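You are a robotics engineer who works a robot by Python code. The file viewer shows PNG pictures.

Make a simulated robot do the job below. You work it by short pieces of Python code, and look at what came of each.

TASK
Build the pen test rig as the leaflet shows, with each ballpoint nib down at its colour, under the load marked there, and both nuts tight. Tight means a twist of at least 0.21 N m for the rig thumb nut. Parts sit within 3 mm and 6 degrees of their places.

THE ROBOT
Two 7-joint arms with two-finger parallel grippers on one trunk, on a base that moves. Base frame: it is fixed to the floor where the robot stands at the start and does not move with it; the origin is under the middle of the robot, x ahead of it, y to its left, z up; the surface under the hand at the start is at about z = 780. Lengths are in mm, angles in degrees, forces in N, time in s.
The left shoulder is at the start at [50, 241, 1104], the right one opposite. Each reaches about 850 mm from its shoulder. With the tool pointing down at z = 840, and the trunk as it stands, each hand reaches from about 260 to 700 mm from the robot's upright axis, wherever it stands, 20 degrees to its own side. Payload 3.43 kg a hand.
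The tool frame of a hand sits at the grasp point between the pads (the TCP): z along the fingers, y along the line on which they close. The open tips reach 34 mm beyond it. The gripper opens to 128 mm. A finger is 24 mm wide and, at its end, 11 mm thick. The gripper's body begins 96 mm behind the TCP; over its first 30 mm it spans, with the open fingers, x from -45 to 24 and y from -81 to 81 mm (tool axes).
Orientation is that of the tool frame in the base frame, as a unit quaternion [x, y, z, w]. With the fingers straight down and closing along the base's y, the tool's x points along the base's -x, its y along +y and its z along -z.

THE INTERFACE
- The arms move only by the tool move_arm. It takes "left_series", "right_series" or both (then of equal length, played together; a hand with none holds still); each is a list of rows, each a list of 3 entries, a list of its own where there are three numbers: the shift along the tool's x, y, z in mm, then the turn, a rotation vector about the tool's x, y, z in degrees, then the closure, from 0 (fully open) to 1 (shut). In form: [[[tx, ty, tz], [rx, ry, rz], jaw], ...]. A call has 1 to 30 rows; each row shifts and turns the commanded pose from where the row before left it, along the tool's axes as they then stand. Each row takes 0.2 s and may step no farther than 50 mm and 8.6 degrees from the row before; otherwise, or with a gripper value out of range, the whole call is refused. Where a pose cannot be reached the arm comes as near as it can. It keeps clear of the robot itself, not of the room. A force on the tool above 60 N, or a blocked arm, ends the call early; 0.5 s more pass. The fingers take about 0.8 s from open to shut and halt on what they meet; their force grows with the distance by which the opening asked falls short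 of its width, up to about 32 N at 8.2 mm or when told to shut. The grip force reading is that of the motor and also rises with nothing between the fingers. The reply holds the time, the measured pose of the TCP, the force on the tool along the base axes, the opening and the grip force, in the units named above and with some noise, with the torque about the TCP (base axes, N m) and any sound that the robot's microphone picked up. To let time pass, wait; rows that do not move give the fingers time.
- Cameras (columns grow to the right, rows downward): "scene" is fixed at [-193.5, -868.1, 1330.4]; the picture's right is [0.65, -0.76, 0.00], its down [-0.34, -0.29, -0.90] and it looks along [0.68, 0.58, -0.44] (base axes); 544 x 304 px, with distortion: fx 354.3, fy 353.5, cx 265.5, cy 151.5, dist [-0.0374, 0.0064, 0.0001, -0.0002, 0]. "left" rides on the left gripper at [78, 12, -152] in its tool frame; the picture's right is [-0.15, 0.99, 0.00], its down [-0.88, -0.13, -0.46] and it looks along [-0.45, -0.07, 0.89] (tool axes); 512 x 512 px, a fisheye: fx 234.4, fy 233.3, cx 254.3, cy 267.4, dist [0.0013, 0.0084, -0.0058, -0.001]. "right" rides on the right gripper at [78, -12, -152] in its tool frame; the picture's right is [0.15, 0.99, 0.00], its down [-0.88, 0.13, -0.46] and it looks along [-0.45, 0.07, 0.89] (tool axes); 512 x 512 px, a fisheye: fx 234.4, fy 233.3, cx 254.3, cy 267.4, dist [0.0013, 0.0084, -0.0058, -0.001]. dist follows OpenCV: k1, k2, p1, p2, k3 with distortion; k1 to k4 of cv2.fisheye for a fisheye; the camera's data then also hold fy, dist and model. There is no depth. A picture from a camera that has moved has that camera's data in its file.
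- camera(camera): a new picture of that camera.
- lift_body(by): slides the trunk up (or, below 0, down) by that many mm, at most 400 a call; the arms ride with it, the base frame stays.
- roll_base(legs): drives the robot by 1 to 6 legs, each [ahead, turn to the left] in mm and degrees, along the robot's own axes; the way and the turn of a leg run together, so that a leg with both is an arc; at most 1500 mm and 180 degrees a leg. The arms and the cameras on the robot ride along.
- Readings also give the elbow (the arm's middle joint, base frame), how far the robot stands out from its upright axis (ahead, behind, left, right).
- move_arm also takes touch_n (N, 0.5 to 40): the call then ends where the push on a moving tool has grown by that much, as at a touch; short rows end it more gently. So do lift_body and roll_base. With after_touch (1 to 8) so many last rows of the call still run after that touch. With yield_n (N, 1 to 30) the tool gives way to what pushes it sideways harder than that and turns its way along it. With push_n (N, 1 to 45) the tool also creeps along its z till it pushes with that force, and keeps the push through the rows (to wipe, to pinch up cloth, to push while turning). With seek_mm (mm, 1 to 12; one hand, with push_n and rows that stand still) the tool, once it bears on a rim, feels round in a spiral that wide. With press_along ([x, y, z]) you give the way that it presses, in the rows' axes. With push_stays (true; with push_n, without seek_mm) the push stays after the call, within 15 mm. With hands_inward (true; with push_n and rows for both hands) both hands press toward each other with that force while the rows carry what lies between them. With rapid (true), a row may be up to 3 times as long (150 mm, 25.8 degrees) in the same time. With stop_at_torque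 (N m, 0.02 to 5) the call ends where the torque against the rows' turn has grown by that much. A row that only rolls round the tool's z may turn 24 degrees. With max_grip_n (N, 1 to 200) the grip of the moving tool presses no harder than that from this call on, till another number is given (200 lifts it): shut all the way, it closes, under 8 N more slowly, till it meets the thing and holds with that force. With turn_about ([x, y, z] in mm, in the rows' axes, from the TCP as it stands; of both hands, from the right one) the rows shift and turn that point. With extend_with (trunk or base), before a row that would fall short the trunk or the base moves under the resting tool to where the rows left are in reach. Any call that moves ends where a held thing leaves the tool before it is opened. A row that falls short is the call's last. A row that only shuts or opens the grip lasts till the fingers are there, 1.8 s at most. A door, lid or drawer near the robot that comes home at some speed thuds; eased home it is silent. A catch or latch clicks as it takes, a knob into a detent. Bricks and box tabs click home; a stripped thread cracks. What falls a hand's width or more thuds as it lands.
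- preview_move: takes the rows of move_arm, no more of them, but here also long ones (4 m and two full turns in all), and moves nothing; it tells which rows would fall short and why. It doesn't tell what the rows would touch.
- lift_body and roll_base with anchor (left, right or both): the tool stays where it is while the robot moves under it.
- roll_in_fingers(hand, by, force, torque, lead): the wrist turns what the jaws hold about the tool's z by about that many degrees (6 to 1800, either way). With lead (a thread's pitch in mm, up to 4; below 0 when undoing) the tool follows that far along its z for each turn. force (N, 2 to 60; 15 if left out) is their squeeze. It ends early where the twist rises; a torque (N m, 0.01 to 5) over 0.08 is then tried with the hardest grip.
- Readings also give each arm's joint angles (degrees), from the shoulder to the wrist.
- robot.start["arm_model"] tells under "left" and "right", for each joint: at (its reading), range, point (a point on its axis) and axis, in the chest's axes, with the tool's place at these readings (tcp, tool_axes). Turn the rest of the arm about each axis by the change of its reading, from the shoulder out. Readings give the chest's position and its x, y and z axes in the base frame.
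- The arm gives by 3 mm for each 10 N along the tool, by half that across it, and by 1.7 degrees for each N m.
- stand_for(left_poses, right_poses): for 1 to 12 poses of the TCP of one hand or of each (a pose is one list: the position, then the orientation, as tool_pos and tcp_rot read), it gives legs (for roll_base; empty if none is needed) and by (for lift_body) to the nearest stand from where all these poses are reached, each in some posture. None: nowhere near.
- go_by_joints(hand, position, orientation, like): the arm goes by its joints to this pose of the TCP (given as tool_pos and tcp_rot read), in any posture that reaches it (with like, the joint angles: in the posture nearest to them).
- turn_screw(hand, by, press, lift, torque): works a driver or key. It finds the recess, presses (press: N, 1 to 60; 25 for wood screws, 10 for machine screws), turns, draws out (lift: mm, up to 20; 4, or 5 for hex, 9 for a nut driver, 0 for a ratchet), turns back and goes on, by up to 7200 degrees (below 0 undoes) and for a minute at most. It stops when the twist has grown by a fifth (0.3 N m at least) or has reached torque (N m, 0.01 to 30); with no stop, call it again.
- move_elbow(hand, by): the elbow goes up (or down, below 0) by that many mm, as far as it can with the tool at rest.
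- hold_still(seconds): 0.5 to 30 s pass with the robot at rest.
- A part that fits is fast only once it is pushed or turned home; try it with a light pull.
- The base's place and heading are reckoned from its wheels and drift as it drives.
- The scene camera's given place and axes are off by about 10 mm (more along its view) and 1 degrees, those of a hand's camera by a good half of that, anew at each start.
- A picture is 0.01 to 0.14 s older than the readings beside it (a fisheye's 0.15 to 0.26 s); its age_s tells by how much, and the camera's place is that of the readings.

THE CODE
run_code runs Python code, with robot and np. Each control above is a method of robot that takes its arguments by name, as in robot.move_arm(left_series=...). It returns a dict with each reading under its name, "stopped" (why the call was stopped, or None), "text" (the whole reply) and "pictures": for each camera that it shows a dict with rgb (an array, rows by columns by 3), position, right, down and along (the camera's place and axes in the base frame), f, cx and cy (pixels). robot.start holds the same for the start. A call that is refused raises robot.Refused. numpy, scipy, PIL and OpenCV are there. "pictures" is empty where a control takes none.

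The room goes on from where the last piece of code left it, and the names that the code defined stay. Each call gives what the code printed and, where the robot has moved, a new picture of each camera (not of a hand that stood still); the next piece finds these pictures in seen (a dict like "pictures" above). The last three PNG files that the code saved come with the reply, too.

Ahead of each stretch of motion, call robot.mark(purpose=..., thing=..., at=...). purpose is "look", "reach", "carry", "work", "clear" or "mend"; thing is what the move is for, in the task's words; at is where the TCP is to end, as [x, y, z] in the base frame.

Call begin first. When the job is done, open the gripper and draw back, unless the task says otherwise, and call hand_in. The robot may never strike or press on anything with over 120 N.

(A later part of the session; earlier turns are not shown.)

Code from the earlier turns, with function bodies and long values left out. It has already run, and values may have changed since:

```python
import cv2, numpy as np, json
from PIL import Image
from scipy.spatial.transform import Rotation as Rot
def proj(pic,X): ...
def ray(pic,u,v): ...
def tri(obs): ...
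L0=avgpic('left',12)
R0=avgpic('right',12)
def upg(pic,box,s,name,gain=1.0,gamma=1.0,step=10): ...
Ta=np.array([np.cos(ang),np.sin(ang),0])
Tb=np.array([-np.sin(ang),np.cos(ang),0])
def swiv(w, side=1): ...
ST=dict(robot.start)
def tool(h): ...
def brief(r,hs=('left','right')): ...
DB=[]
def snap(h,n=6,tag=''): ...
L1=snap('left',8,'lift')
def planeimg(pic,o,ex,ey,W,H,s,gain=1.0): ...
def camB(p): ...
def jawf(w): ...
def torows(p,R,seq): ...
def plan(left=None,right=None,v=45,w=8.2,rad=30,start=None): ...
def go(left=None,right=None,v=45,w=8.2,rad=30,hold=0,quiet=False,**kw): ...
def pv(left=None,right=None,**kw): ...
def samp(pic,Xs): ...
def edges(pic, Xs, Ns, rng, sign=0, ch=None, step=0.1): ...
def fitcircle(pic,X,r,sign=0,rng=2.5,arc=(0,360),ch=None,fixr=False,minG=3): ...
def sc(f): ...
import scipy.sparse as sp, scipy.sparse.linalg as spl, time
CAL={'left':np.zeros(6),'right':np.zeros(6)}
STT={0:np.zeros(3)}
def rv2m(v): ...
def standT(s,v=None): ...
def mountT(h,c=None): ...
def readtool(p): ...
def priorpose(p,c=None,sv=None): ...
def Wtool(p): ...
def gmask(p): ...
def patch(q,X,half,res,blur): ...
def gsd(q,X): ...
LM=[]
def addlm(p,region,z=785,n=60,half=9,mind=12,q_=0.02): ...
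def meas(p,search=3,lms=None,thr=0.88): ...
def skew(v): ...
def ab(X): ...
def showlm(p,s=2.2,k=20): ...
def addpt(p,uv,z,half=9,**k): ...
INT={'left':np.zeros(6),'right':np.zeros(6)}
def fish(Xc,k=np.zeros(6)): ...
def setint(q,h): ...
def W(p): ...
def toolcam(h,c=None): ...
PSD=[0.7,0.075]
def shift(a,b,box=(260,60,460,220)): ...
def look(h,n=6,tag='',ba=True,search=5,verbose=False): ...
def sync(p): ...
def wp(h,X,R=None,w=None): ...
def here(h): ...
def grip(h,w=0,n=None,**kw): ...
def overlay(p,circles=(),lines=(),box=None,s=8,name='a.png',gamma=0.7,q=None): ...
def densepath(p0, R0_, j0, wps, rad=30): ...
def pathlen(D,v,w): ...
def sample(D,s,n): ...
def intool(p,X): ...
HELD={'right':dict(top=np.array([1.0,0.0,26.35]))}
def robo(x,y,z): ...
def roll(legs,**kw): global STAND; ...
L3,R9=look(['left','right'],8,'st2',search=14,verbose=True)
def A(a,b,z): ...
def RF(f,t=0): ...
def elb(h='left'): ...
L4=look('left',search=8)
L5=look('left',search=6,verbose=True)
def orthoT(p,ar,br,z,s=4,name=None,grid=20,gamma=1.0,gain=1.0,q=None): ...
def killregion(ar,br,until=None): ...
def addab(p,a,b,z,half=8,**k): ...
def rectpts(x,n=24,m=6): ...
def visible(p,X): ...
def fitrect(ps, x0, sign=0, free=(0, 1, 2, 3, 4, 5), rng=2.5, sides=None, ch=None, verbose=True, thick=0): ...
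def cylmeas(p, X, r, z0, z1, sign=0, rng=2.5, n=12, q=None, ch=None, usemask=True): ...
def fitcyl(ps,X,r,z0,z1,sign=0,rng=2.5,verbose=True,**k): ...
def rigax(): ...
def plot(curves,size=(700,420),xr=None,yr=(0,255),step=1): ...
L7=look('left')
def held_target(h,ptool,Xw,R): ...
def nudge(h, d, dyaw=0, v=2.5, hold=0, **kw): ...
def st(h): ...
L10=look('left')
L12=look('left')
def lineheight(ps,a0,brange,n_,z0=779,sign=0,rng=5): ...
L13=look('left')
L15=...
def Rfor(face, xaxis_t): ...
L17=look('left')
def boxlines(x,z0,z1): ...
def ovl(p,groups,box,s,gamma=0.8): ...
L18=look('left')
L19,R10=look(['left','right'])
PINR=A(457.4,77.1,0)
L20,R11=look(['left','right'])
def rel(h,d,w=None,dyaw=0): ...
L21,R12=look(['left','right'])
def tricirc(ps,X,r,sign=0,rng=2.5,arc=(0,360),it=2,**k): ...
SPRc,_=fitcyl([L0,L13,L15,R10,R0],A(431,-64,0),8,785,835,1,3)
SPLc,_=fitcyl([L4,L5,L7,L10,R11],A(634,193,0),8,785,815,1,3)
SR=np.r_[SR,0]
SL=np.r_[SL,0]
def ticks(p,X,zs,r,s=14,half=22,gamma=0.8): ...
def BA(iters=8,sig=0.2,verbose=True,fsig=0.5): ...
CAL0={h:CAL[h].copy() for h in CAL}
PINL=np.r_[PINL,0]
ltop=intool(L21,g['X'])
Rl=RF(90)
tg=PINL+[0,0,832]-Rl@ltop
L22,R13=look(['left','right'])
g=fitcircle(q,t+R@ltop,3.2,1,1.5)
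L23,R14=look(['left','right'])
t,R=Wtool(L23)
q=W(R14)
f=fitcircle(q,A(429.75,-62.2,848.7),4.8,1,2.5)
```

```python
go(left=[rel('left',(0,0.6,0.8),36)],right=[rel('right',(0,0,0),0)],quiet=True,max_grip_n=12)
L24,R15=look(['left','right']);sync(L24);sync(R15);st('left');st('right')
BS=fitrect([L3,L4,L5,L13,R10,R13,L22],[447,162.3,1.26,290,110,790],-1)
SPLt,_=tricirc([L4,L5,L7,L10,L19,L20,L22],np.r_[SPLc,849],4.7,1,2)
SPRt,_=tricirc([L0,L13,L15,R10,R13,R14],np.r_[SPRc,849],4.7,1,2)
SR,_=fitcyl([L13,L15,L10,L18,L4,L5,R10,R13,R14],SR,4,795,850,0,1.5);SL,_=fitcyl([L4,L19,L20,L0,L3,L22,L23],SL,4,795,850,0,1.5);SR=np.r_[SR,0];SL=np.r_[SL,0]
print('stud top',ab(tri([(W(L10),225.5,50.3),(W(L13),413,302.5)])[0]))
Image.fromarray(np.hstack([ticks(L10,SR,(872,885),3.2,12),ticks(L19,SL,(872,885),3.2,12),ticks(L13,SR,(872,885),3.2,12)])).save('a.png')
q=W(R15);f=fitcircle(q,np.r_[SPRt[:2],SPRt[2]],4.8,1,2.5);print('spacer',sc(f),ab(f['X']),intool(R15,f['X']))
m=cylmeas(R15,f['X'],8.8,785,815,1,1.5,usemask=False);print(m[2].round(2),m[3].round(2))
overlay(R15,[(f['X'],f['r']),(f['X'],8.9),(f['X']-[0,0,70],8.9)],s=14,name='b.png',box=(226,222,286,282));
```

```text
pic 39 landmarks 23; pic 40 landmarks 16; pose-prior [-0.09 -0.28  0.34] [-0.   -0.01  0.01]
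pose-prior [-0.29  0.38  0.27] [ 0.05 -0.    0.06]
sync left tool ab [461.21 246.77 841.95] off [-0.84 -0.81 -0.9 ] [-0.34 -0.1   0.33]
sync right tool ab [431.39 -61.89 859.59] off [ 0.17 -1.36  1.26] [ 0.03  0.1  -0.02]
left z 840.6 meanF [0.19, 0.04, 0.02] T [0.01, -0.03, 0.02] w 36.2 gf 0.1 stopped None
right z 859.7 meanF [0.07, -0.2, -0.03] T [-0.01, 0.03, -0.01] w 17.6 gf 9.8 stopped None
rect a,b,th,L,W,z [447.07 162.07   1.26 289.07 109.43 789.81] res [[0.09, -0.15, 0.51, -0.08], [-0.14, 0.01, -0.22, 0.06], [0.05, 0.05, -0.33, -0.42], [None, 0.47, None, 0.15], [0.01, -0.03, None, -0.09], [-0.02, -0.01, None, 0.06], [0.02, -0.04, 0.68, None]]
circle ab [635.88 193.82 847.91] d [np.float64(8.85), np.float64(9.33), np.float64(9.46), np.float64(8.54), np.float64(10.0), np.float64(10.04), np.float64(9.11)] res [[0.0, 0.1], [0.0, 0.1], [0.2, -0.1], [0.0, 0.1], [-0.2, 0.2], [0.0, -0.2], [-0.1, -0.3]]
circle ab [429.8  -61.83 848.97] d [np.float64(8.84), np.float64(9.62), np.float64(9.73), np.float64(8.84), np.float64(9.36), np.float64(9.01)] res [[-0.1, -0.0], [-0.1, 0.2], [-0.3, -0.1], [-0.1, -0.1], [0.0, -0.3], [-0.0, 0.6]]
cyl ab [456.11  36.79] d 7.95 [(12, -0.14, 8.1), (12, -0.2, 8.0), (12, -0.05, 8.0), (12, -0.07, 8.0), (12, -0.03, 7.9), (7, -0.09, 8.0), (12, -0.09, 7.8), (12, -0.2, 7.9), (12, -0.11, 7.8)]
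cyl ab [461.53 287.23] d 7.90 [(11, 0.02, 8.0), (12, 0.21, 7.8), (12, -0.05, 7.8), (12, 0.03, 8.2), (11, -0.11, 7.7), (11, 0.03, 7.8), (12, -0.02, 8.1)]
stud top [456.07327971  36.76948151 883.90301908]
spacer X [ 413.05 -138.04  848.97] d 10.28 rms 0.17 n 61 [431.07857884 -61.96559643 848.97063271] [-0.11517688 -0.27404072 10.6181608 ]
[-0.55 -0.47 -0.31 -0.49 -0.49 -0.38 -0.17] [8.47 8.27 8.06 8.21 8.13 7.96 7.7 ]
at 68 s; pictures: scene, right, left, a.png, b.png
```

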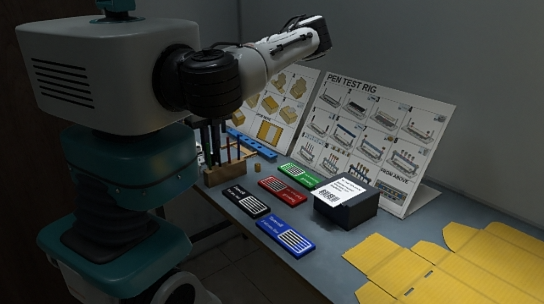

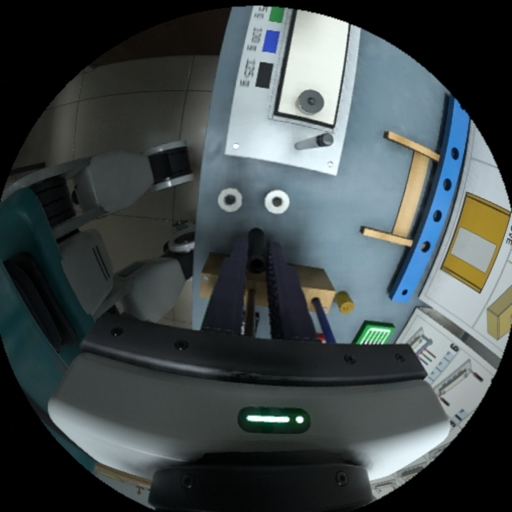

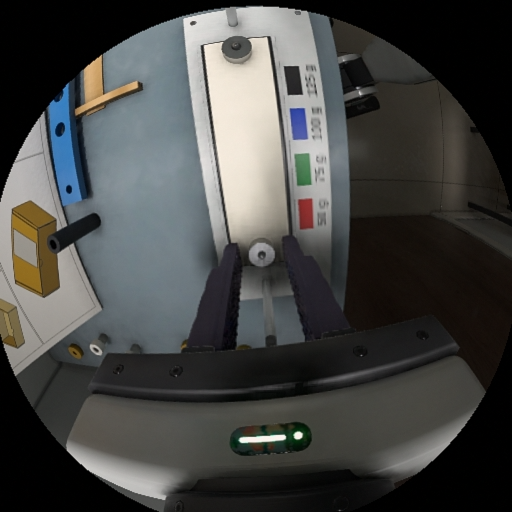

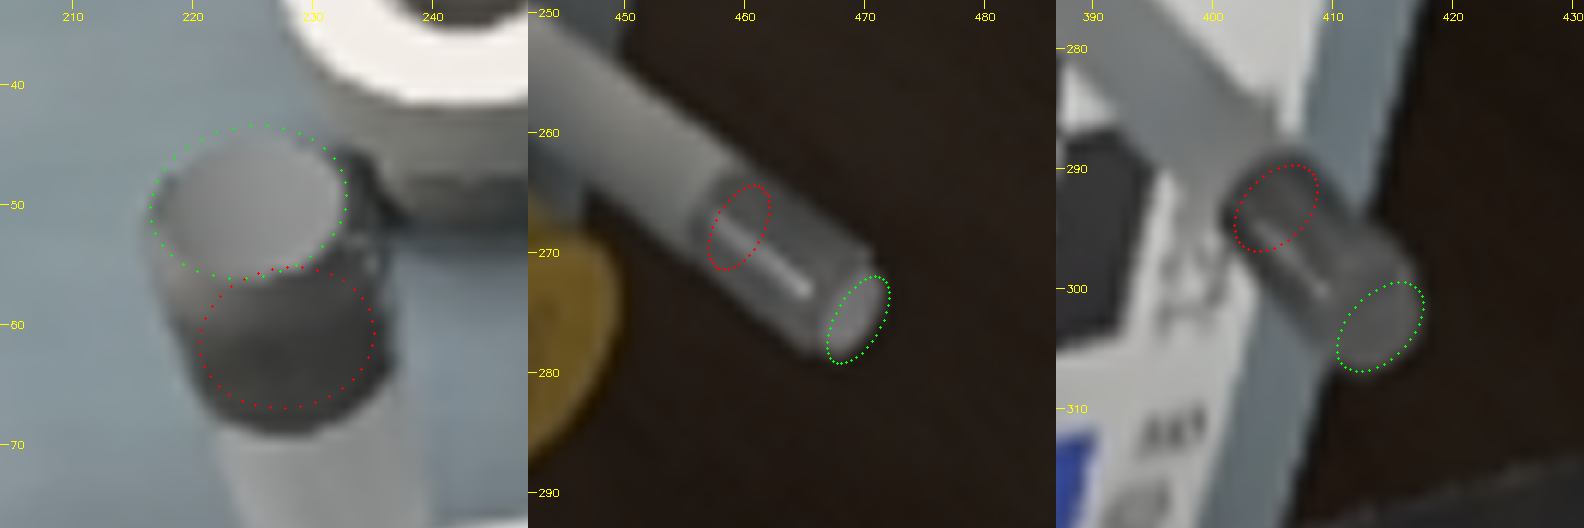

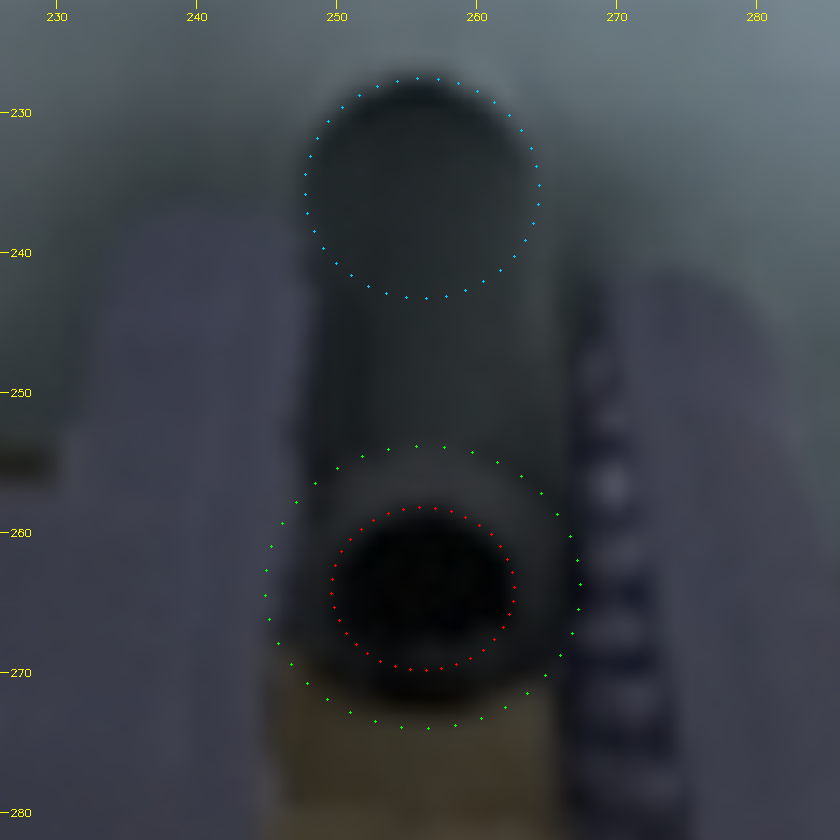

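```python
ZT=780.;TIP=35.5
sb=intool(R15,A(431.2,-61.8,780));st_=intool(R15,A(431.15,-61.8,848.7));print(sb,st_)
Rr=RF(-90)@RF(-90).T@Wtool(R15)[1]
tg=SR+[0,0,888.5]-Rr@sb
kw=dict(left=[wp('left',A(461,246,880)),wp('left',A(545,235,915)),wp('left',np.r_[SPLt[:2],925],RF(90)),wp('left',np.r_[SPLt[:2],892])],
   right=[wp('right',A(431,-60,985)),wp('right',tg+[0,0,26],Rr),wp('right',tg)])
pv(**kw,rad=14)
robot.mark(purpose='carry',thing='spacer onto the right stud (step 5)',at=list(tg))
go(**kw,rad=14);elb()
L25,R16=look(['left','right']);sync(L25);sync(R16)
t,R=Wtool(R16);print('spacer bottom',ab(t+R@sb),'top',ab(t+R@st_),'stud',ab(SR))
q=W(R16);m=cylmeas(R16,SR,4,800,850,0,1.5,usemask=False);print(m[2].round(2),m[3].round(2))
f=fitcircle(q,t+R@sb,8.9,1,1.5,arc=(0,160),fixr=True);print(sc(f),ab(f['X']))
a=overlay(R16,[(t+R@sb,8.9),(t+R@st_,4.8),(SR+[0,0,884],4),(SR+[0,0,790],4)],s=9,name=None,box=(216,195,296,285))
q=W(L25);f=fitcircle(q,np.r_[SPLt[:2],848.5],4.8,1,2.5);print('spacer L',sc(f),ab(f['X']))
b=overlay(L25,[(f['X'],f['r']),(f['X']+[0,0,1.5],8.9),(f['X']-[0,0,68.5],8.9)],s=9,name=None,box=(221,195,301,285));Image.fromarray(np.hstack([a,b])).save('a.png')
```

```text
[-0.17440424  0.06140503 79.58825802] [ 0.04999503 -0.20285418 10.88911456]
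every row is in reach
left err [-0.49  0.45  1.1 ] [-0.34 -0.1   0.27] rows 7
right err [-2.07 -2.29  1.18] [0.23 0.   0.29] rows 7
t 70.2 stopped None | 
 left pos [659.2, 83.0, 894.0] F [0.0, 0.2, -0.4] T [0.02, 0.0, 0.0] w 36.2 gf 0.1 q [88.8, 25.0, -96.1, 61.1, 92.3, -83.7, 107.5] el [384.9, 202.1, 1159.7]
 right pos [453.0, -43.6, 968.0] F [1.1, 0.3, 1.1] T [-0.02, 0.01, -0.01] w 17.6 gf 9.8 q [103.9, -4.3, -97.5, 87.4, -75.7, 81.9, 18.4] el [477.6, -343.0, 1238.4]
 left joints allow a turn about the tool's z of: [280.0, -60.0] ; right joints allow a turn about the tool's z of: [160.0, -190.0] base [106.1, -196.2, 8.6] chest z 1168.5
elbow ab [ 345.  266. 1160.]
pic 41 landmarks 23; pic 42 landmarks 28; pose-prior [-0.01  0.73 -1.22] [ 0.03 -0.04  0.08]
pose-prior [ 0.61  0.18 -0.01] [ 0.01 -0.03 -0.01]
sync left tool ab [636.05 196.05 892.75] off [-0.26  1.3  -0.15] [-0.32 -0.23  0.34]
sync right tool ab [455.05  36.23 968.68] off [-1.13 -1.65  1.85] [ 0.26 -0.06  0.27]
spacer bottom [455.04094553  36.65791503 889.0877858 ] top [454.83961711  36.35850354 957.78685653] stud [456.11282001  36.78630473   0.        ]
[-0.14 -0.05  0.49  0.26  0.37  0.22 -0.1  -0.33 -0.35 -0.41 -0.52] [4.35 4.44 3.56 3.49 3.61 3.79 3.78 3.71 3.56 3.52 3.54]
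X [453.54 -45.05 889.09] d 17.80 rms 0.17 n 32 [454.28945397  36.76966662 889.0877858 ]
spacer L X [659.96  77.12 848.5 ] d 9.36 rms 0.12 n 72 [635.53440154 193.88012659 848.5       ]
at 71 s; pictures: scene, right, left, a.png
```

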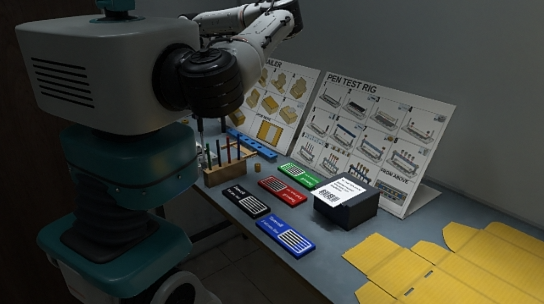

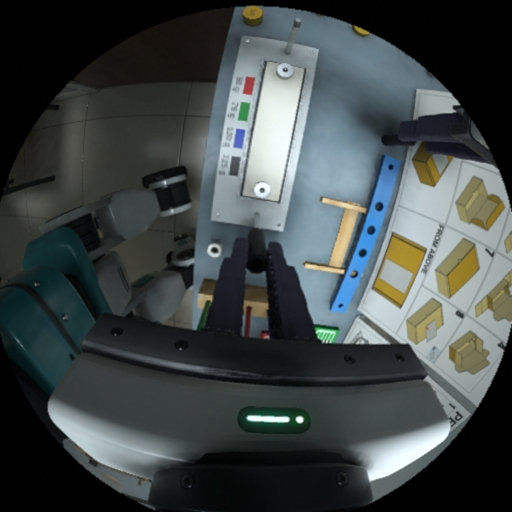

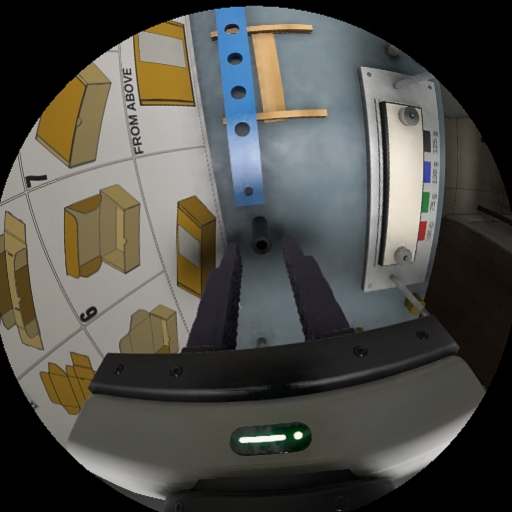

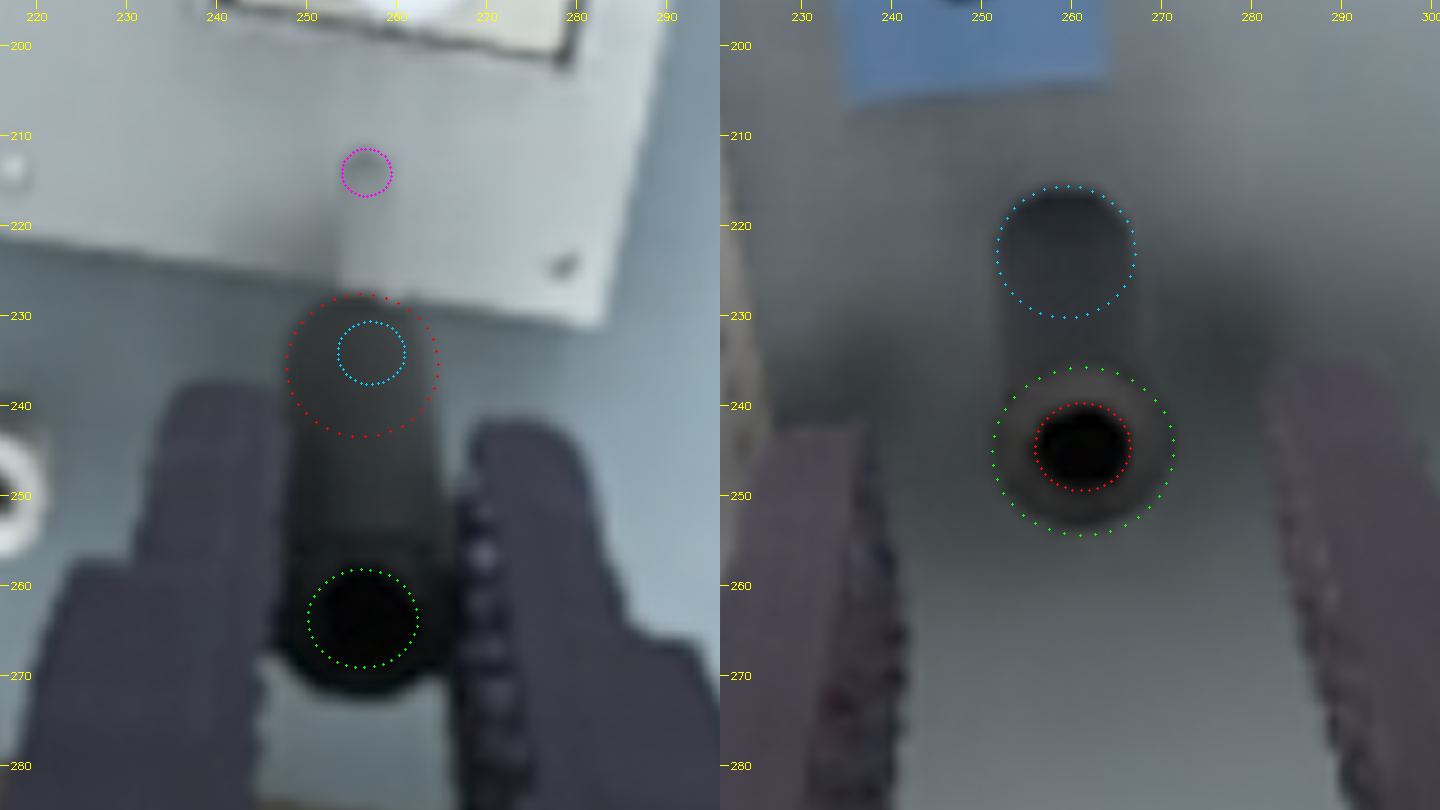

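```python
robot.mark(purpose='work',thing='spacer down the right stud',at=list(SR+[0,0,870]))
r=go(right=[rel('right',(1.4,0.1,-2.5)),rel('right',(1.4,0.1,-15))],v=4,rad=1,touch_n=7,hold=2,quiet=True);st('right')
if not r['stopped'] and abs(ST['right_mean force'][2])<3:
    go(right=[rel('right',(0,0,-82))],left=[wp('left',A(635.6,193.85,861),RF(90))],v=22,quiet=True)
    L26,R17=look(['left','right']);sync(L26);sync(R17);st('left');st('right')
    t,R=Wtool(R17);print('spacer bottom',ab(t+R@sb),'top',ab(t+R@st_),'stud',ab(SR))
    q=W(L26);f=fitcircle(q,np.r_[SPLt[:2],848.],4.8,1,2.5);print('spacer L',sc(f),ab(f['X']),intool(L26,f['X']))
```

```text
right z 954.6 meanF [0.18, -0.03, 0.15] T [0.01, -0.01, -0.04] w 17.6 gf 9.8 stopped None
pic 43 landmarks 22; pic 44 landmarks 24; pose-prior [-0.45 -0.06 -0.45] [-0.03  0.04  0.06]
pose-prior [ 0.54  0.55 -0.51] [ 0.   -0.02 -0.02]
sync left tool ab [635.08 193.28 860.78] off [-0.89  0.81 -0.37] [-0.35 -0.3   0.36]
sync right tool ab [456.92  36.55 872.52] off [-0.63 -1.56  2.69] [ 0.29 -0.01  0.3 ]
left z 860.7 meanF [-0.05, 0.17, 0.04] T [0.01, 0.01, 0.0] w 36.2 gf 0.0 stopped None
right z 872.1 meanF [-1.3, 2.52, 0.0] T [0.03, 0.0, -0.02] w 17.6 gf 10.2 stopped None
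spacer bottom [456.82672212  37.01544666 792.93003192] top [456.69673903  36.68705849 861.62914229] stud [456.11282001  36.78630473   0.        ]
spacer L X [660.14  77.03 848.  ] d 9.66 rms 0.11 n 67 [635.72529518 193.81838599 848.        ] [-0.54241309 -0.63209073 12.77721161]
at 74 s; pictures: scene, right, left
```

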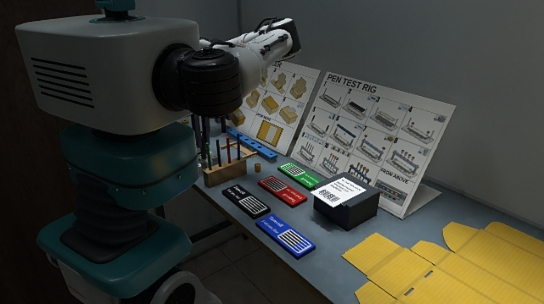

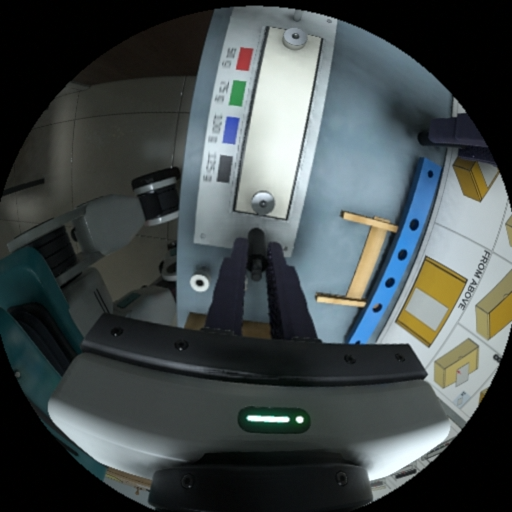

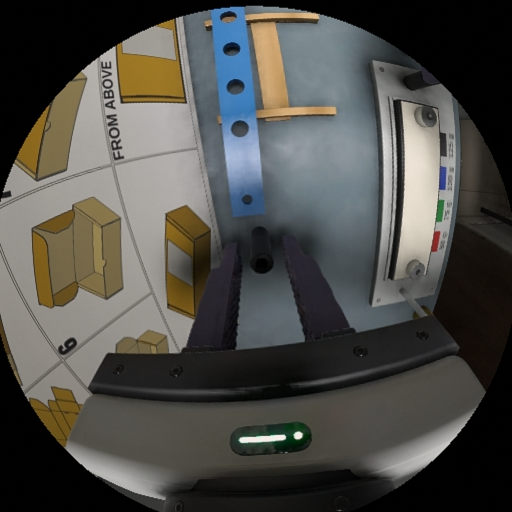

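```python
go(right=[rel('right',(-0.3,0.5,-2.6))],left=[rel('left',(0,0,0),0)],quiet=True,max_grip_n=12);st('right')
robot.mark(purpose='clear',thing='spacer on the right stud',at=list(A(560,-300,1010)))
grip('right',40)
L27=look('left');sync(L27);st('left')
q=W(L27);f=fitcircle(q,np.r_[SPLt[:2],848.],4.8,1,2.5);g=fitcircle(q,np.r_[f['X'][:2],780],8.9,1,1.5,arc=(180,340),fixr=True);print('spacer L',sc(f),ab(f['X']),intool(L27,f['X']),sc(g),ab(g['X']),intool(L27,g['X']))
overlay(L27,[(f['X'],f['r']),(f['X']+[0,0,1],8.9),(f['X']-[0,0,68],8.9)],s=14,name='b.png',box=(231,222,291,282));
BR=fitrect([L4,L5,L7,L13,L15,L25,R10,R13],[636,26,3.2,280,30,798],0,thick=0,ch=None,sides=[(0,2),(0,2),(0,2),(0,3),(0,3),(0,1,2),(0,2,3),(0,3)],rng=3)
for X_ in (A(643,151,798),A(628.5,-99,798)): tricirc([L0,L3,L4,L13,L15,R10,R13,R16] if ab(X_)[1]<0 else [L3,L4,L5,L7,L19,L25,L26,R16],X_,4.5,1,3)
```

```text
right z 871.7 meanF [-1.3, 2.52, 0.0] T [-0.04, 0.02, -0.04] w 17.6 gf 10.1 stopped None
t 77.0 stopped None | 
 right pos [455.4, -42.5, 871.7] F [-1.2, 0.6, -0.8] T [0.02, -0.02, -0.01] w 40.3 gf 0.0 q [94.9, -6.1, -106.0, 86.4, -83.9, 73.6, 19.5] el [480.7, -334.2, 1186.9]
 right joints allow a turn about the tool's z of: [150.0, -190.0] base [106.1, -196.2, 8.6] chest z 1168.5
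pic 45 landmarks 20; pose-prior [-0.04 -0.11 -0.91] [-0.02  0.01  0.06]
sync left tool ab [635.1  192.52 860.91] off [-0.98  0.04 -0.24] [-0.29 -0.33  0.32]
left z 861.4 meanF [-0.02, -0.01, -0.1] T [0.01, 0.02, 0.02] w 17.2 gf 9.6 stopped None
spacer L X [659.68  77.03 848.  ] d 9.27 rms 0.09 n 49 [635.27381917 193.73792312 848.        ] [-1.21048743 -0.1495733  12.91597161] X [659.76  76.64 780.  ] d 17.80 rms 0.10 n 31 [635.4292423  193.36816783 780.        ] [-0.78585656 -0.19703454 80.91581214]
rect a,b,th,L,W,z [634.9   26.47   3.17 280.13  29.97 799.74] res [[-0.01, None, -0.37, None], [-0.11, None, -0.01, None], [0.01, None, 0.07, None], [0.0, None, None, 0.08], [-0.13, None, None, -0.04], [0.17, 0.01, 0.27, None], [-0.05, None, -0.15, 0.09], [0.18, None, None, -0.12]]
circle ab [641.67 151.33 799.33] d [np.float64(8.53), np.float64(8.31), np.float64(9.05), np.float64(9.15), np.float64(9.23), np.float64(9.38), np.float64(9.16), np.float64(8.36)] res [[0.2, 0.2], [0.2, 0.1], [0.1, 0.0], [0.3, -0.1], [0.0, -0.3], [0.0, -0.5], [-0.1, -0.4], [0.0, -0.1]]
circle ab [627.77 -98.37 799.66] d [np.float64(7.35), np.float64(8.18), np.float64(8.55), np.float64(9.15), np.float64(9.19), np.float64(8.71), np.float64(8.24), np.float64(7.65)] res [[0.0, -0.0], [0.3, -0.0], [0.1, -0.1], [0.1, 0.1], [0.1, -0.1], [0.2, 0.2], [-0.2, 0.2], [0.2, 0.1]]
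at 78 s; pictures: scene, right, left, b.png
```

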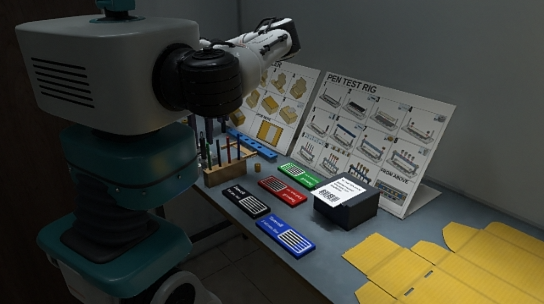

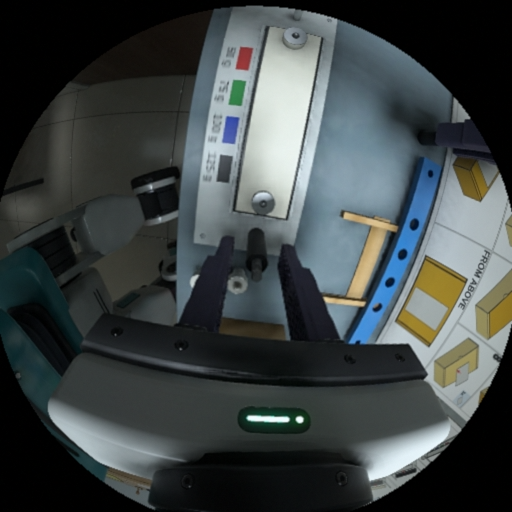

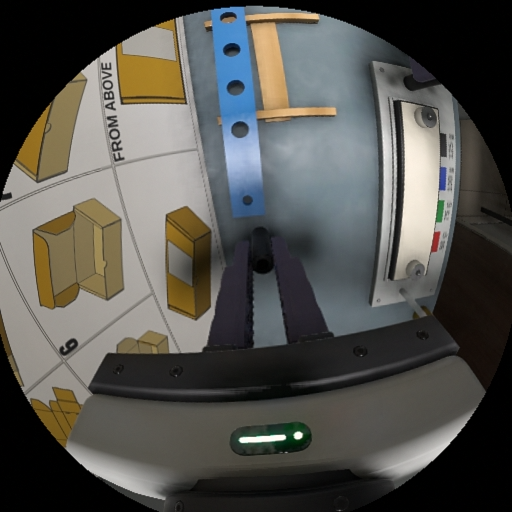

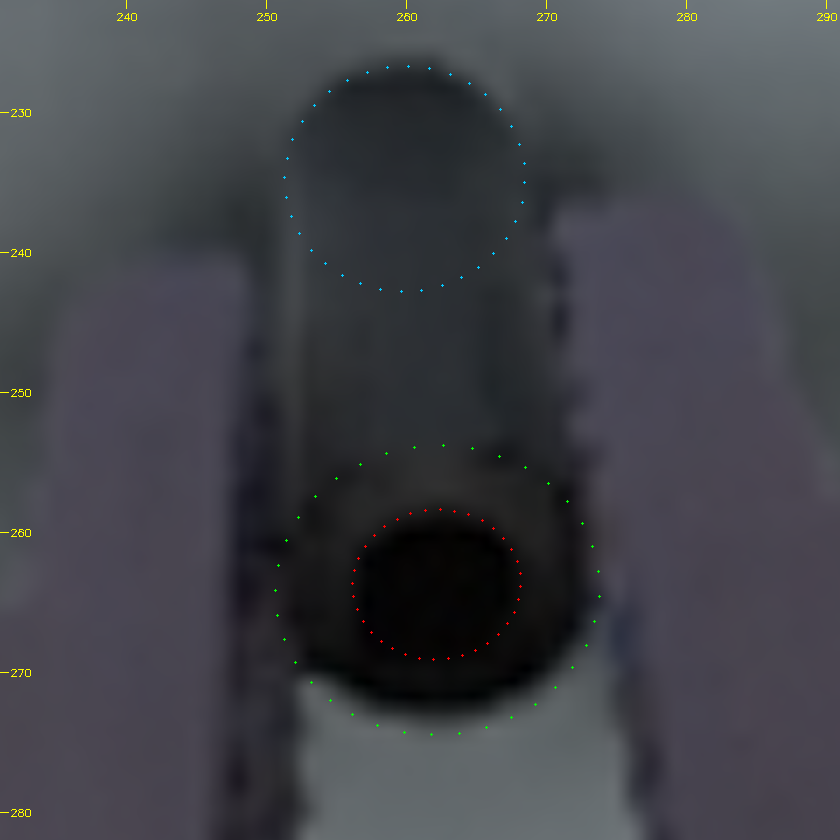

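```python
a=upg(L0,(400,50,512,190),5,None,gamma=0.6);b=upg(R0,(450,200,512,340),5,None,gamma=0.6);c=upg(L3,(420,60,512,200),5,None,gamma=0.5)
Image.fromarray(np.hstack([a,b,c])).save('a.png')
upg(L1,(380,40,512,220),5,'b.png',gamma=0.6)
upg(L4,(300,60,512,360),4,'c.png',gamma=0.5);
```

```text
at 78 s; pictures: a.png, b.png, c.png
```

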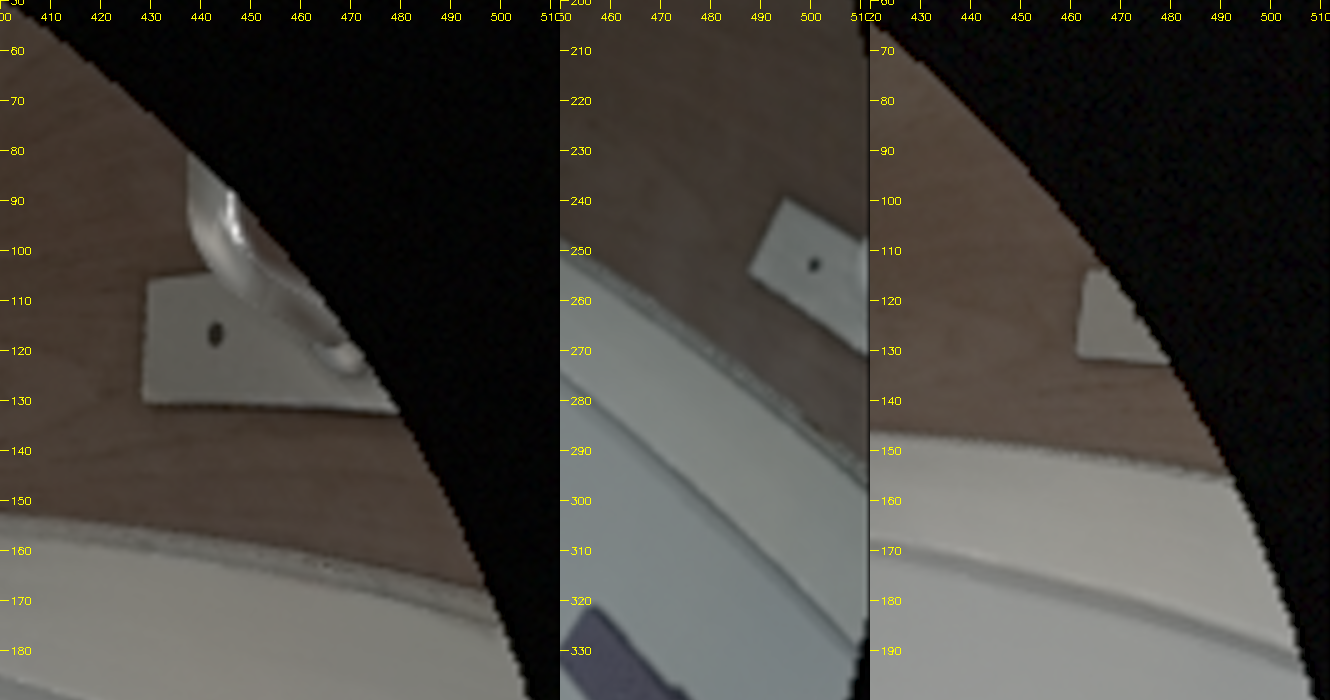

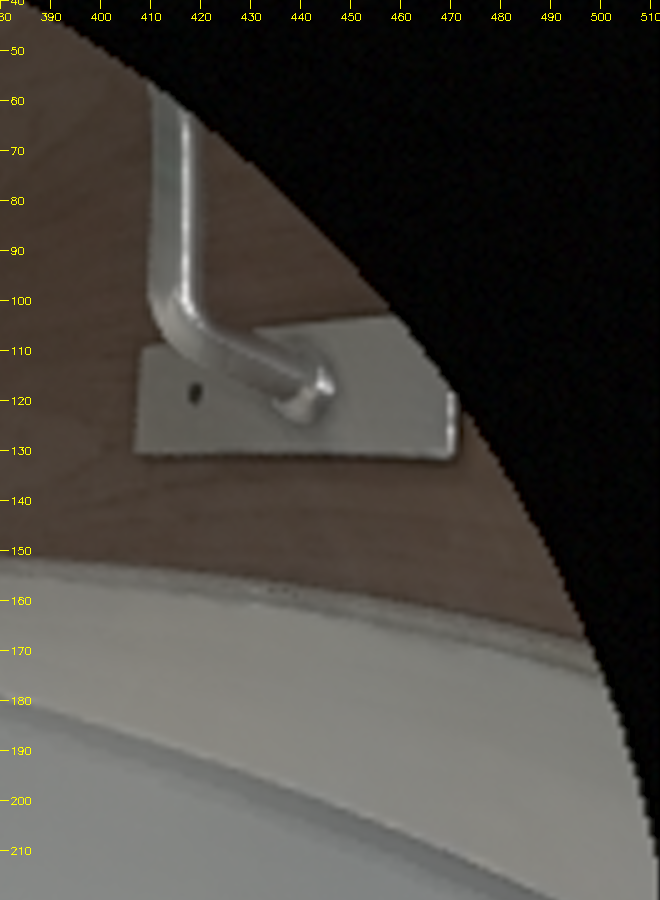

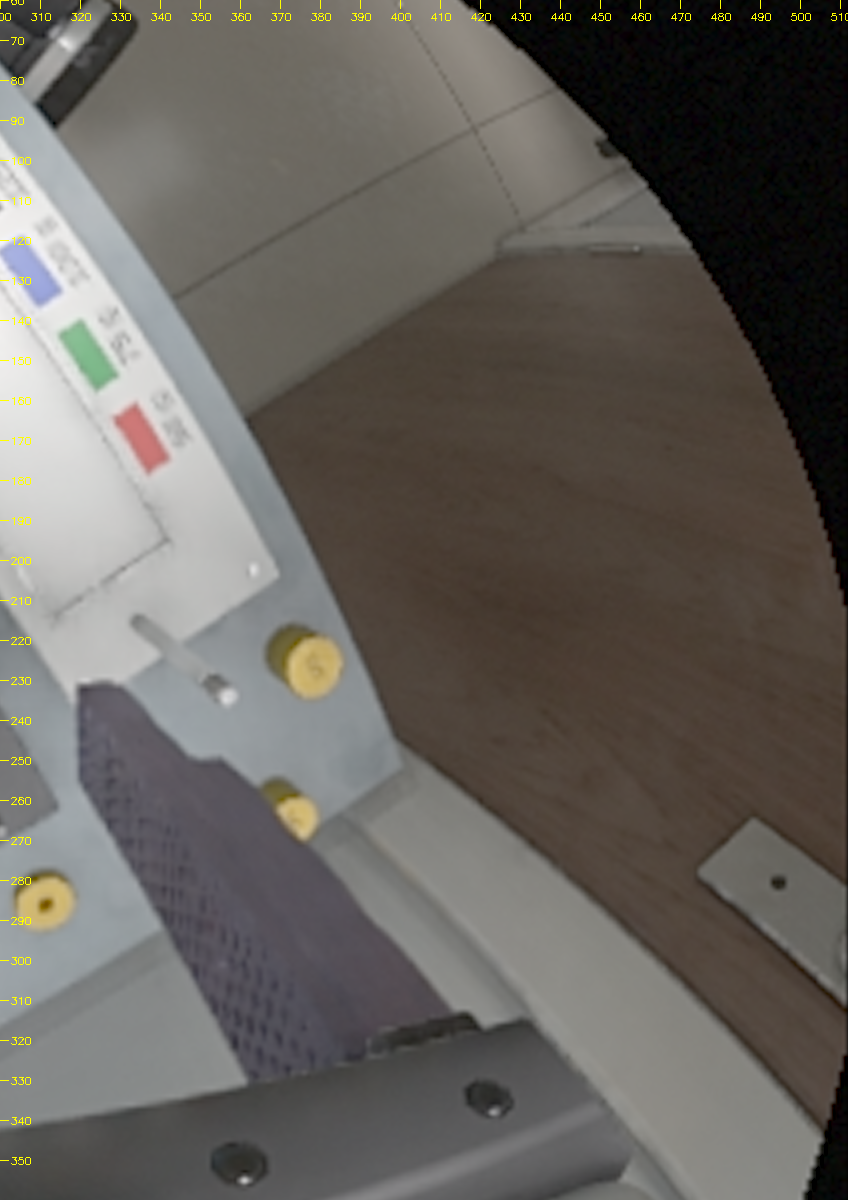

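```python
def T3(*o): X_,e=tri([(W(p),u,v) for p,u,v in o]);print(ab(X_).round(),np.abs(e).max());return X_
T3((L0,443,116.7),(R0,500.7,252.8),(L1,419,118.5),(L4,494.5,280.5))
T3((L0,429,130.3),(R0,488,254.5),(L1,407,131),(L4,474,278),(L3,461.5,131))
T3((L0,443,99),(L1,415,102))
T3((L0,470,121),(L1,442,118.5))
# door frame edges: plane through each image line, cut between two views
def vline(obs):
    M=[];b=[]
    for p,u,v in obs:
        q=W(p);d=ray(q,u,v);n=np.array([-d[1],d[0]]);n/=np.linalg.norm(n);M.append(n);b.append(n@q['position'][:2])
    x=np.linalg.lstsq(np.array(M),np.array(b),rcond=None)[0];print('upright line ab',ab(np.r_[x,0]).round(),(np.array(M)@x-b).round(1))
vline([(L1,450,201),(L3,480,182),(R0,490,307),(L4,430,309)])
vline([(L1,450,205),(L3,480,185),(R0,488,310),(L4,430,313)])
vline([(L1,450,161),(L3,470,153),(R0,490,281),(L4,450,285)])
upg(L22,(60,290,380,370),4.5,'a.png',gamma=0.7);
```

```text
[288. 468. 963.] 0.3
[309. 470. 929.] 0.4
[ 279.  426. 1007.] 1.1
[ 287.  485. 1004.] 1.7
upright line ab [409. 472.   0.] [ 0.8  0.2 -0.8 -0.2]
upright line ab [415. 466.   0.] [-0.8  0.5  0.7 -0.3]
upright line ab [359. 456.   0.] [-2.7  2.6  1.3 -1.1]
at 78 s; pictures: a.png
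```

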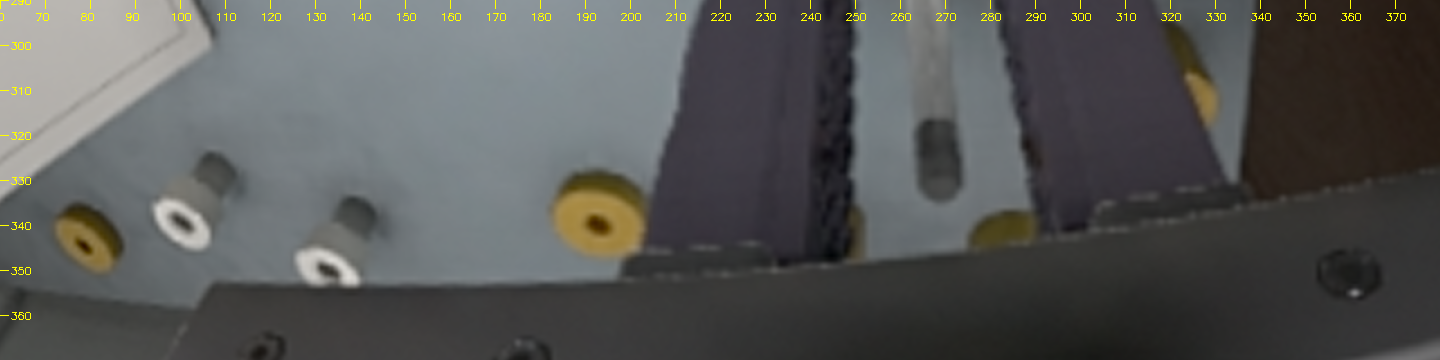

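```python
sbl=np.array([-0.95,-0.15,80.9]);stl=np.array([-1.0,-0.15,12.9])
Rl=Wtool(L27)[1];tg=SL+[0,0,888.5]-Rl@sbl
kw=dict(left=[wp('left',A(632,196,960)),wp('left',A(540,250,998)),wp('left',tg+[0,0,26],Rl),wp('left',tg)],
   right=[wp('right',A(458,35,965)),wp('right',A(530,-130,1000)),wp('right',A(585,-340,1010),RF(-75))])
pv(**kw,rad=25)
robot.mark(purpose='carry',thing='spacer onto the left stud (step 5)',at=list(tg))
go(**kw,rad=25);elb()
L28=look('left');sync(L28)
t,R=Wtool(L28);print('spacer bottom',ab(t+R@sbl),'top',ab(t+R@stl),'stud',ab(SL))
q=W(L28);m=cylmeas(L28,SL,4,800,850,0,1.5,usemask=False);print(m[2].round(2),m[3].round(2))
f=fitcircle(q,t+R@sbl,8.9,1,1.5,arc=(180,340),fixr=True);print(sc(f),ab(f['X']))
a=overlay(L28,[(t+R@sbl,8.9),(t+R@stl,4.8),(SL+[0,0,884],4),(SL+[0,0,790],4)],s=10,box=(221,195,301,285))
```

```text
every row is in reach
left err [-1.7  -0.36 -2.13] [-0.14 -0.09  0.29] rows 13
right err [-0.72 -2.33  2.69] [0.21 0.07 0.4 ] rows 13
t 80.7 stopped None | 
 left pos [501.7, 201.9, 967.5] F [-0.4, -0.4, 0.1] T [0.03, -0.02, 0.0] w 17.2 gf 9.3 q [98.1, 62.4, -93.7, 101.2, 94.4, -92.9, 110.1] el [233.9, 331.8, 1190.1]
 right pos [518.2, -436.6, 1010.0] F [-1.5, 0.7, -0.6] T [0.0, 0.0, 0.02] w 40.3 gf 0.1 q [111.1, 68.0, -98.8, 120.4, -77.8, 95.6, -34.2] el [356.0, -690.2, 1212.1]
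 left joints allow a turn about the tool's z of: [280.0, -60.0] ; right joints allow a turn about the tool's z of: [200.0, -140.0] base [106.1, -196.2, 8.6] chest z 1168.8
elbow ab [ 175.  368. 1190.]
pic 46 landmarks 30; pose-prior [-0.16  0.64  0.51] [-0.01  0.01 -0.04]
sync left tool ab [461.43 285.55 968.69] off [-0.92 -0.67 -0.94] [-0.2  -0.04  0.19]
spacer bottom [461.29129616 286.62367598 887.79558311] top [461.53838514 286.57087221 955.79513207] stud [461.52504269 287.23139217   0.        ]
[-0.2  -0.31 -0.43 -0.32 -0.03  0.05 -0.09 -0.07 -0.33] [3.8  3.71 3.61 3.74 4.06 4.11 4.11 3.94 4.33]
X [504.3  199.24 887.8 ] d 17.80 rms 0.12 n 22 [460.54851417 286.19713208 887.79558311]
at 81 s; pictures: scene, right, left, a.png
```

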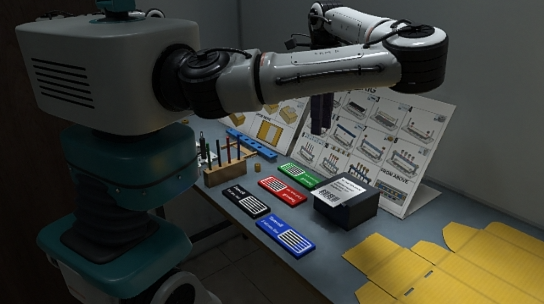

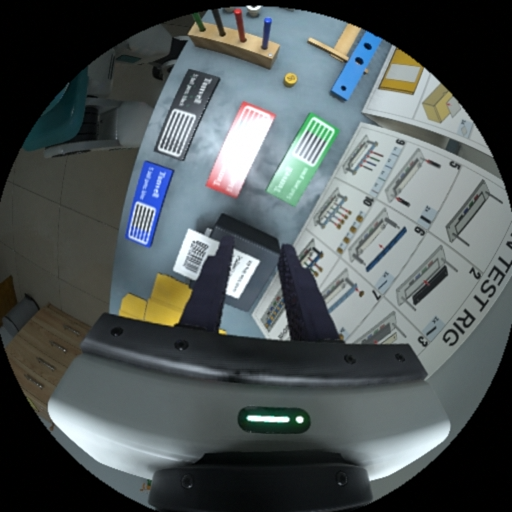

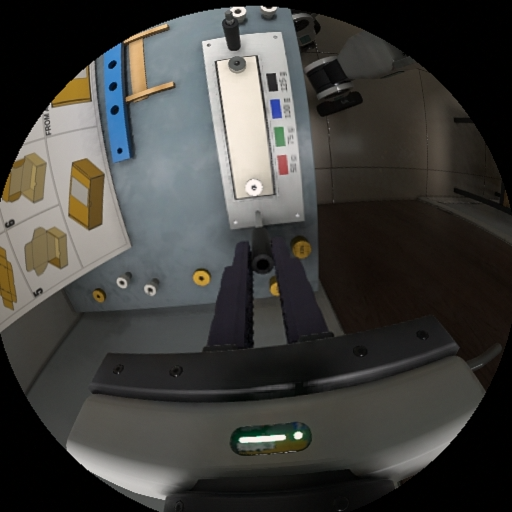

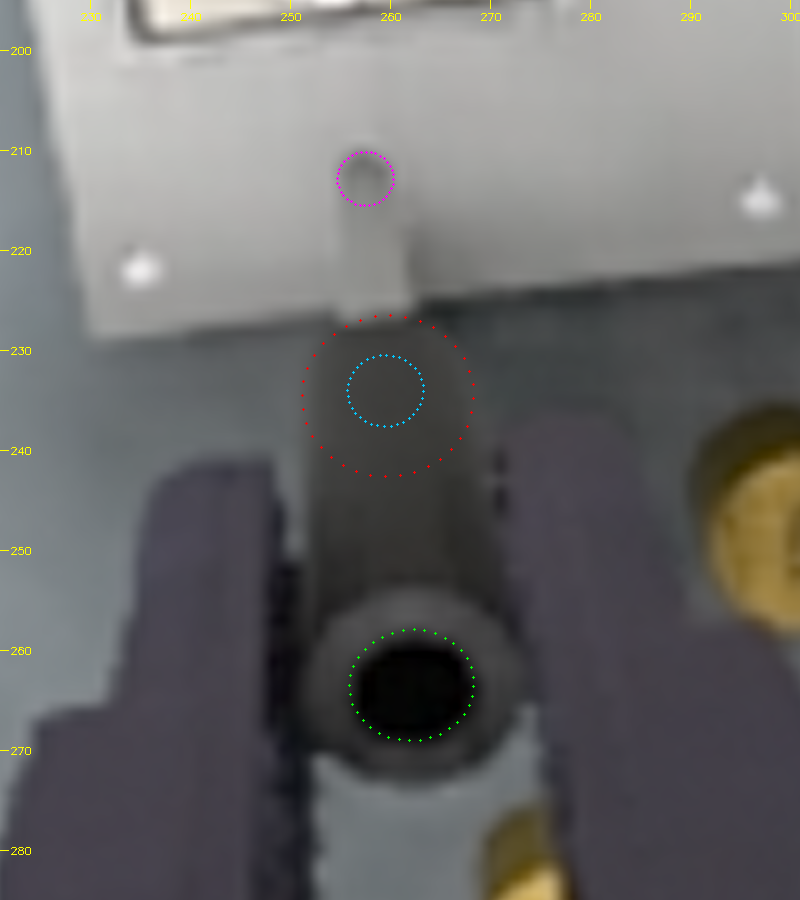

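```python
robot.mark(purpose='work',thing='spacer down the left stud',at=list(SL+[0,0,871]))
r=go(left=[rel('left',(0.35,0.6,-2)),rel('left',(0.35,0.6,-13))],v=4,rad=1,touch_n=7,hold=2,quiet=True);st('left')
if not r['stopped'] and abs(ST['left_mean force'][2])<3:
    go(left=[rel('left',(0,0,-84))],v=22,quiet=True);elb()
    L29=look('left');sync(L29);st('left')
    t,R=Wtool(L29);print('spacer bottom',ab(t+R@sbl),'top',ab(t+R@stl),'stud',ab(SL))
```

```text
left z 954.8 meanF [-0.28, -0.38, -0.13] T [0.0, 0.02, -0.01] w 17.2 gf 10.3 stopped None
elbow ab [ 176.  371. 1158.]
pic 47 landmarks 23; pose-prior [ 0.12 -0.01  0.71] [-0.06  0.01 -0.05]
sync left tool ab [461.13 285.73 873.37] off [-1.66 -0.99  0.73] [-0.23 -0.17  0.21]
left z 872.8 meanF [-0.23, -1.29, 4.78] T [0.02, 0.05, 0.03] w 17.1 gf 9.0 stopped None
spacer bottom [461.16925617 286.7877388  792.46787152] top [461.26105147 286.74437634 860.46781412] stud [461.52504269 287.23139217   0.        ]
at 85 s; pictures: scene, left
```

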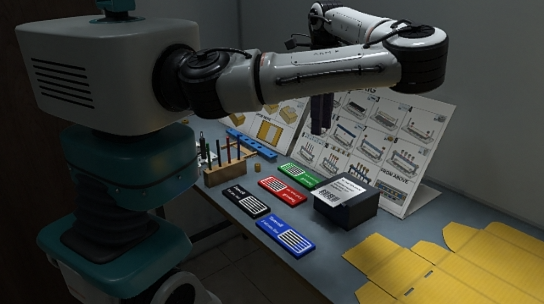

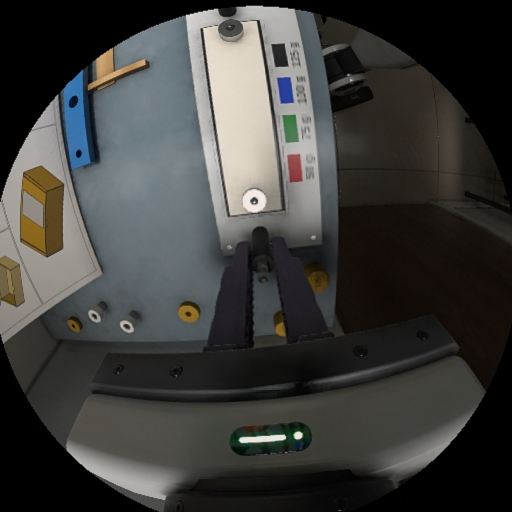

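```python
ZT=778.2;TIP=35.7
robot.mark(purpose='clear',thing='spacer on the left stud',at=list(SL+[0,0,935]))
go(left=[rel('left',(0,0.3,1.0),43)],quiet=True);print(ST['left_grip_width'])
killregion((610,660),(-120,175),until=len(DB))
robot.mark(purpose='reach',thing='blue guide bar (step 6)',at=list(A(BR[0],BR[1],825)))
go(left=[wp('left',A(462,285,945)),wp('left',A(BR[0]-8,BR[1]+10,900),RF(90-BR[2])),wp('left',A(BR[0],BR[1],875)),wp('left',A(BR[0],BR[1],850))],rad=25);elb()
L30=look('left');sync(L30)
BR=fitrect([L30],[*BR[:3],280,30,799.7],0,free=(0,1,2,4),rng=2)
q=W(L30);ub_=np.cos(np.radians(BR[2]))*Tb+np.sin(np.radians(BR[2]))*Ta
for s_,r_ in ((-125,4.6),(-60,7.8),(-20,7.8),(20,7.8),(60,7.8)):
    f=fitcircle(q,A(BR[0],BR[1],799.7)+s_*ub_,r_,1,2);print(s_,sc(f),ab(f['X']) if f else '')
upg(L30,(190,60,340,350),4,'a.png');
```

```text
43.0
left err [ 2.59 -0.46  1.33] [-0.08 -0.35  0.38] rows 11
t 88.5 stopped None | 
 left pos [633.8, -82.6, 850.6] F [-1.0, 0.1, 0.1] T [0.02, 0.01, 0.04] w 43.0 gf 0.0 q [85.3, 8.7, -97.8, 64.2, 89.3, -80.2, 124.3] el [416.8, 122.4, 1139.7]
 left joints allow a turn about the tool's z of: [290.0, -50.0] base [106.1, -196.2, 8.6] chest z 1165.1
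elbow ab [ 390.  193. 1140.]
pic 48 landmarks 14; pose-prior [-0.3   0.28 -0.28] [-0.05 -0.05 -0.08]
sync left tool ab [638.79  28.13 850.87] off [ 2.44 -0.04  1.6 ] [-0.18 -0.37  0.21]
rect a,b,th,L,W,z [634.86  26.53   3.23 280.    30.04 799.7 ] res [[0.0, 0.01, None, -0.02]]
-125 X [ 600.2  -208.97  799.7 ] d 9.31 rms 0.06 n 72 [627.89562667 -98.28443469 799.7       ]
-60 X [ 615.4  -145.96  799.7 ] d 15.44 rms 0.08 n 69 [631.57931416 -33.57116361 799.7       ]
-20 X [ 624.55 -107.12  799.7 ] d 15.20 rms 0.08 n 72 [633.633507     6.27803775 799.7       ]
20 X [633.9  -68.28 799.7 ] d 14.98 rms 0.16 n 72 [635.89152083  46.1592868  799.7       ]
60 X [643.23 -29.3  799.7 ] d 15.07 rms 0.09 n 72 [638.10205599  86.17973199 799.7       ]
at 89 s; pictures: scene, left, a.png
```

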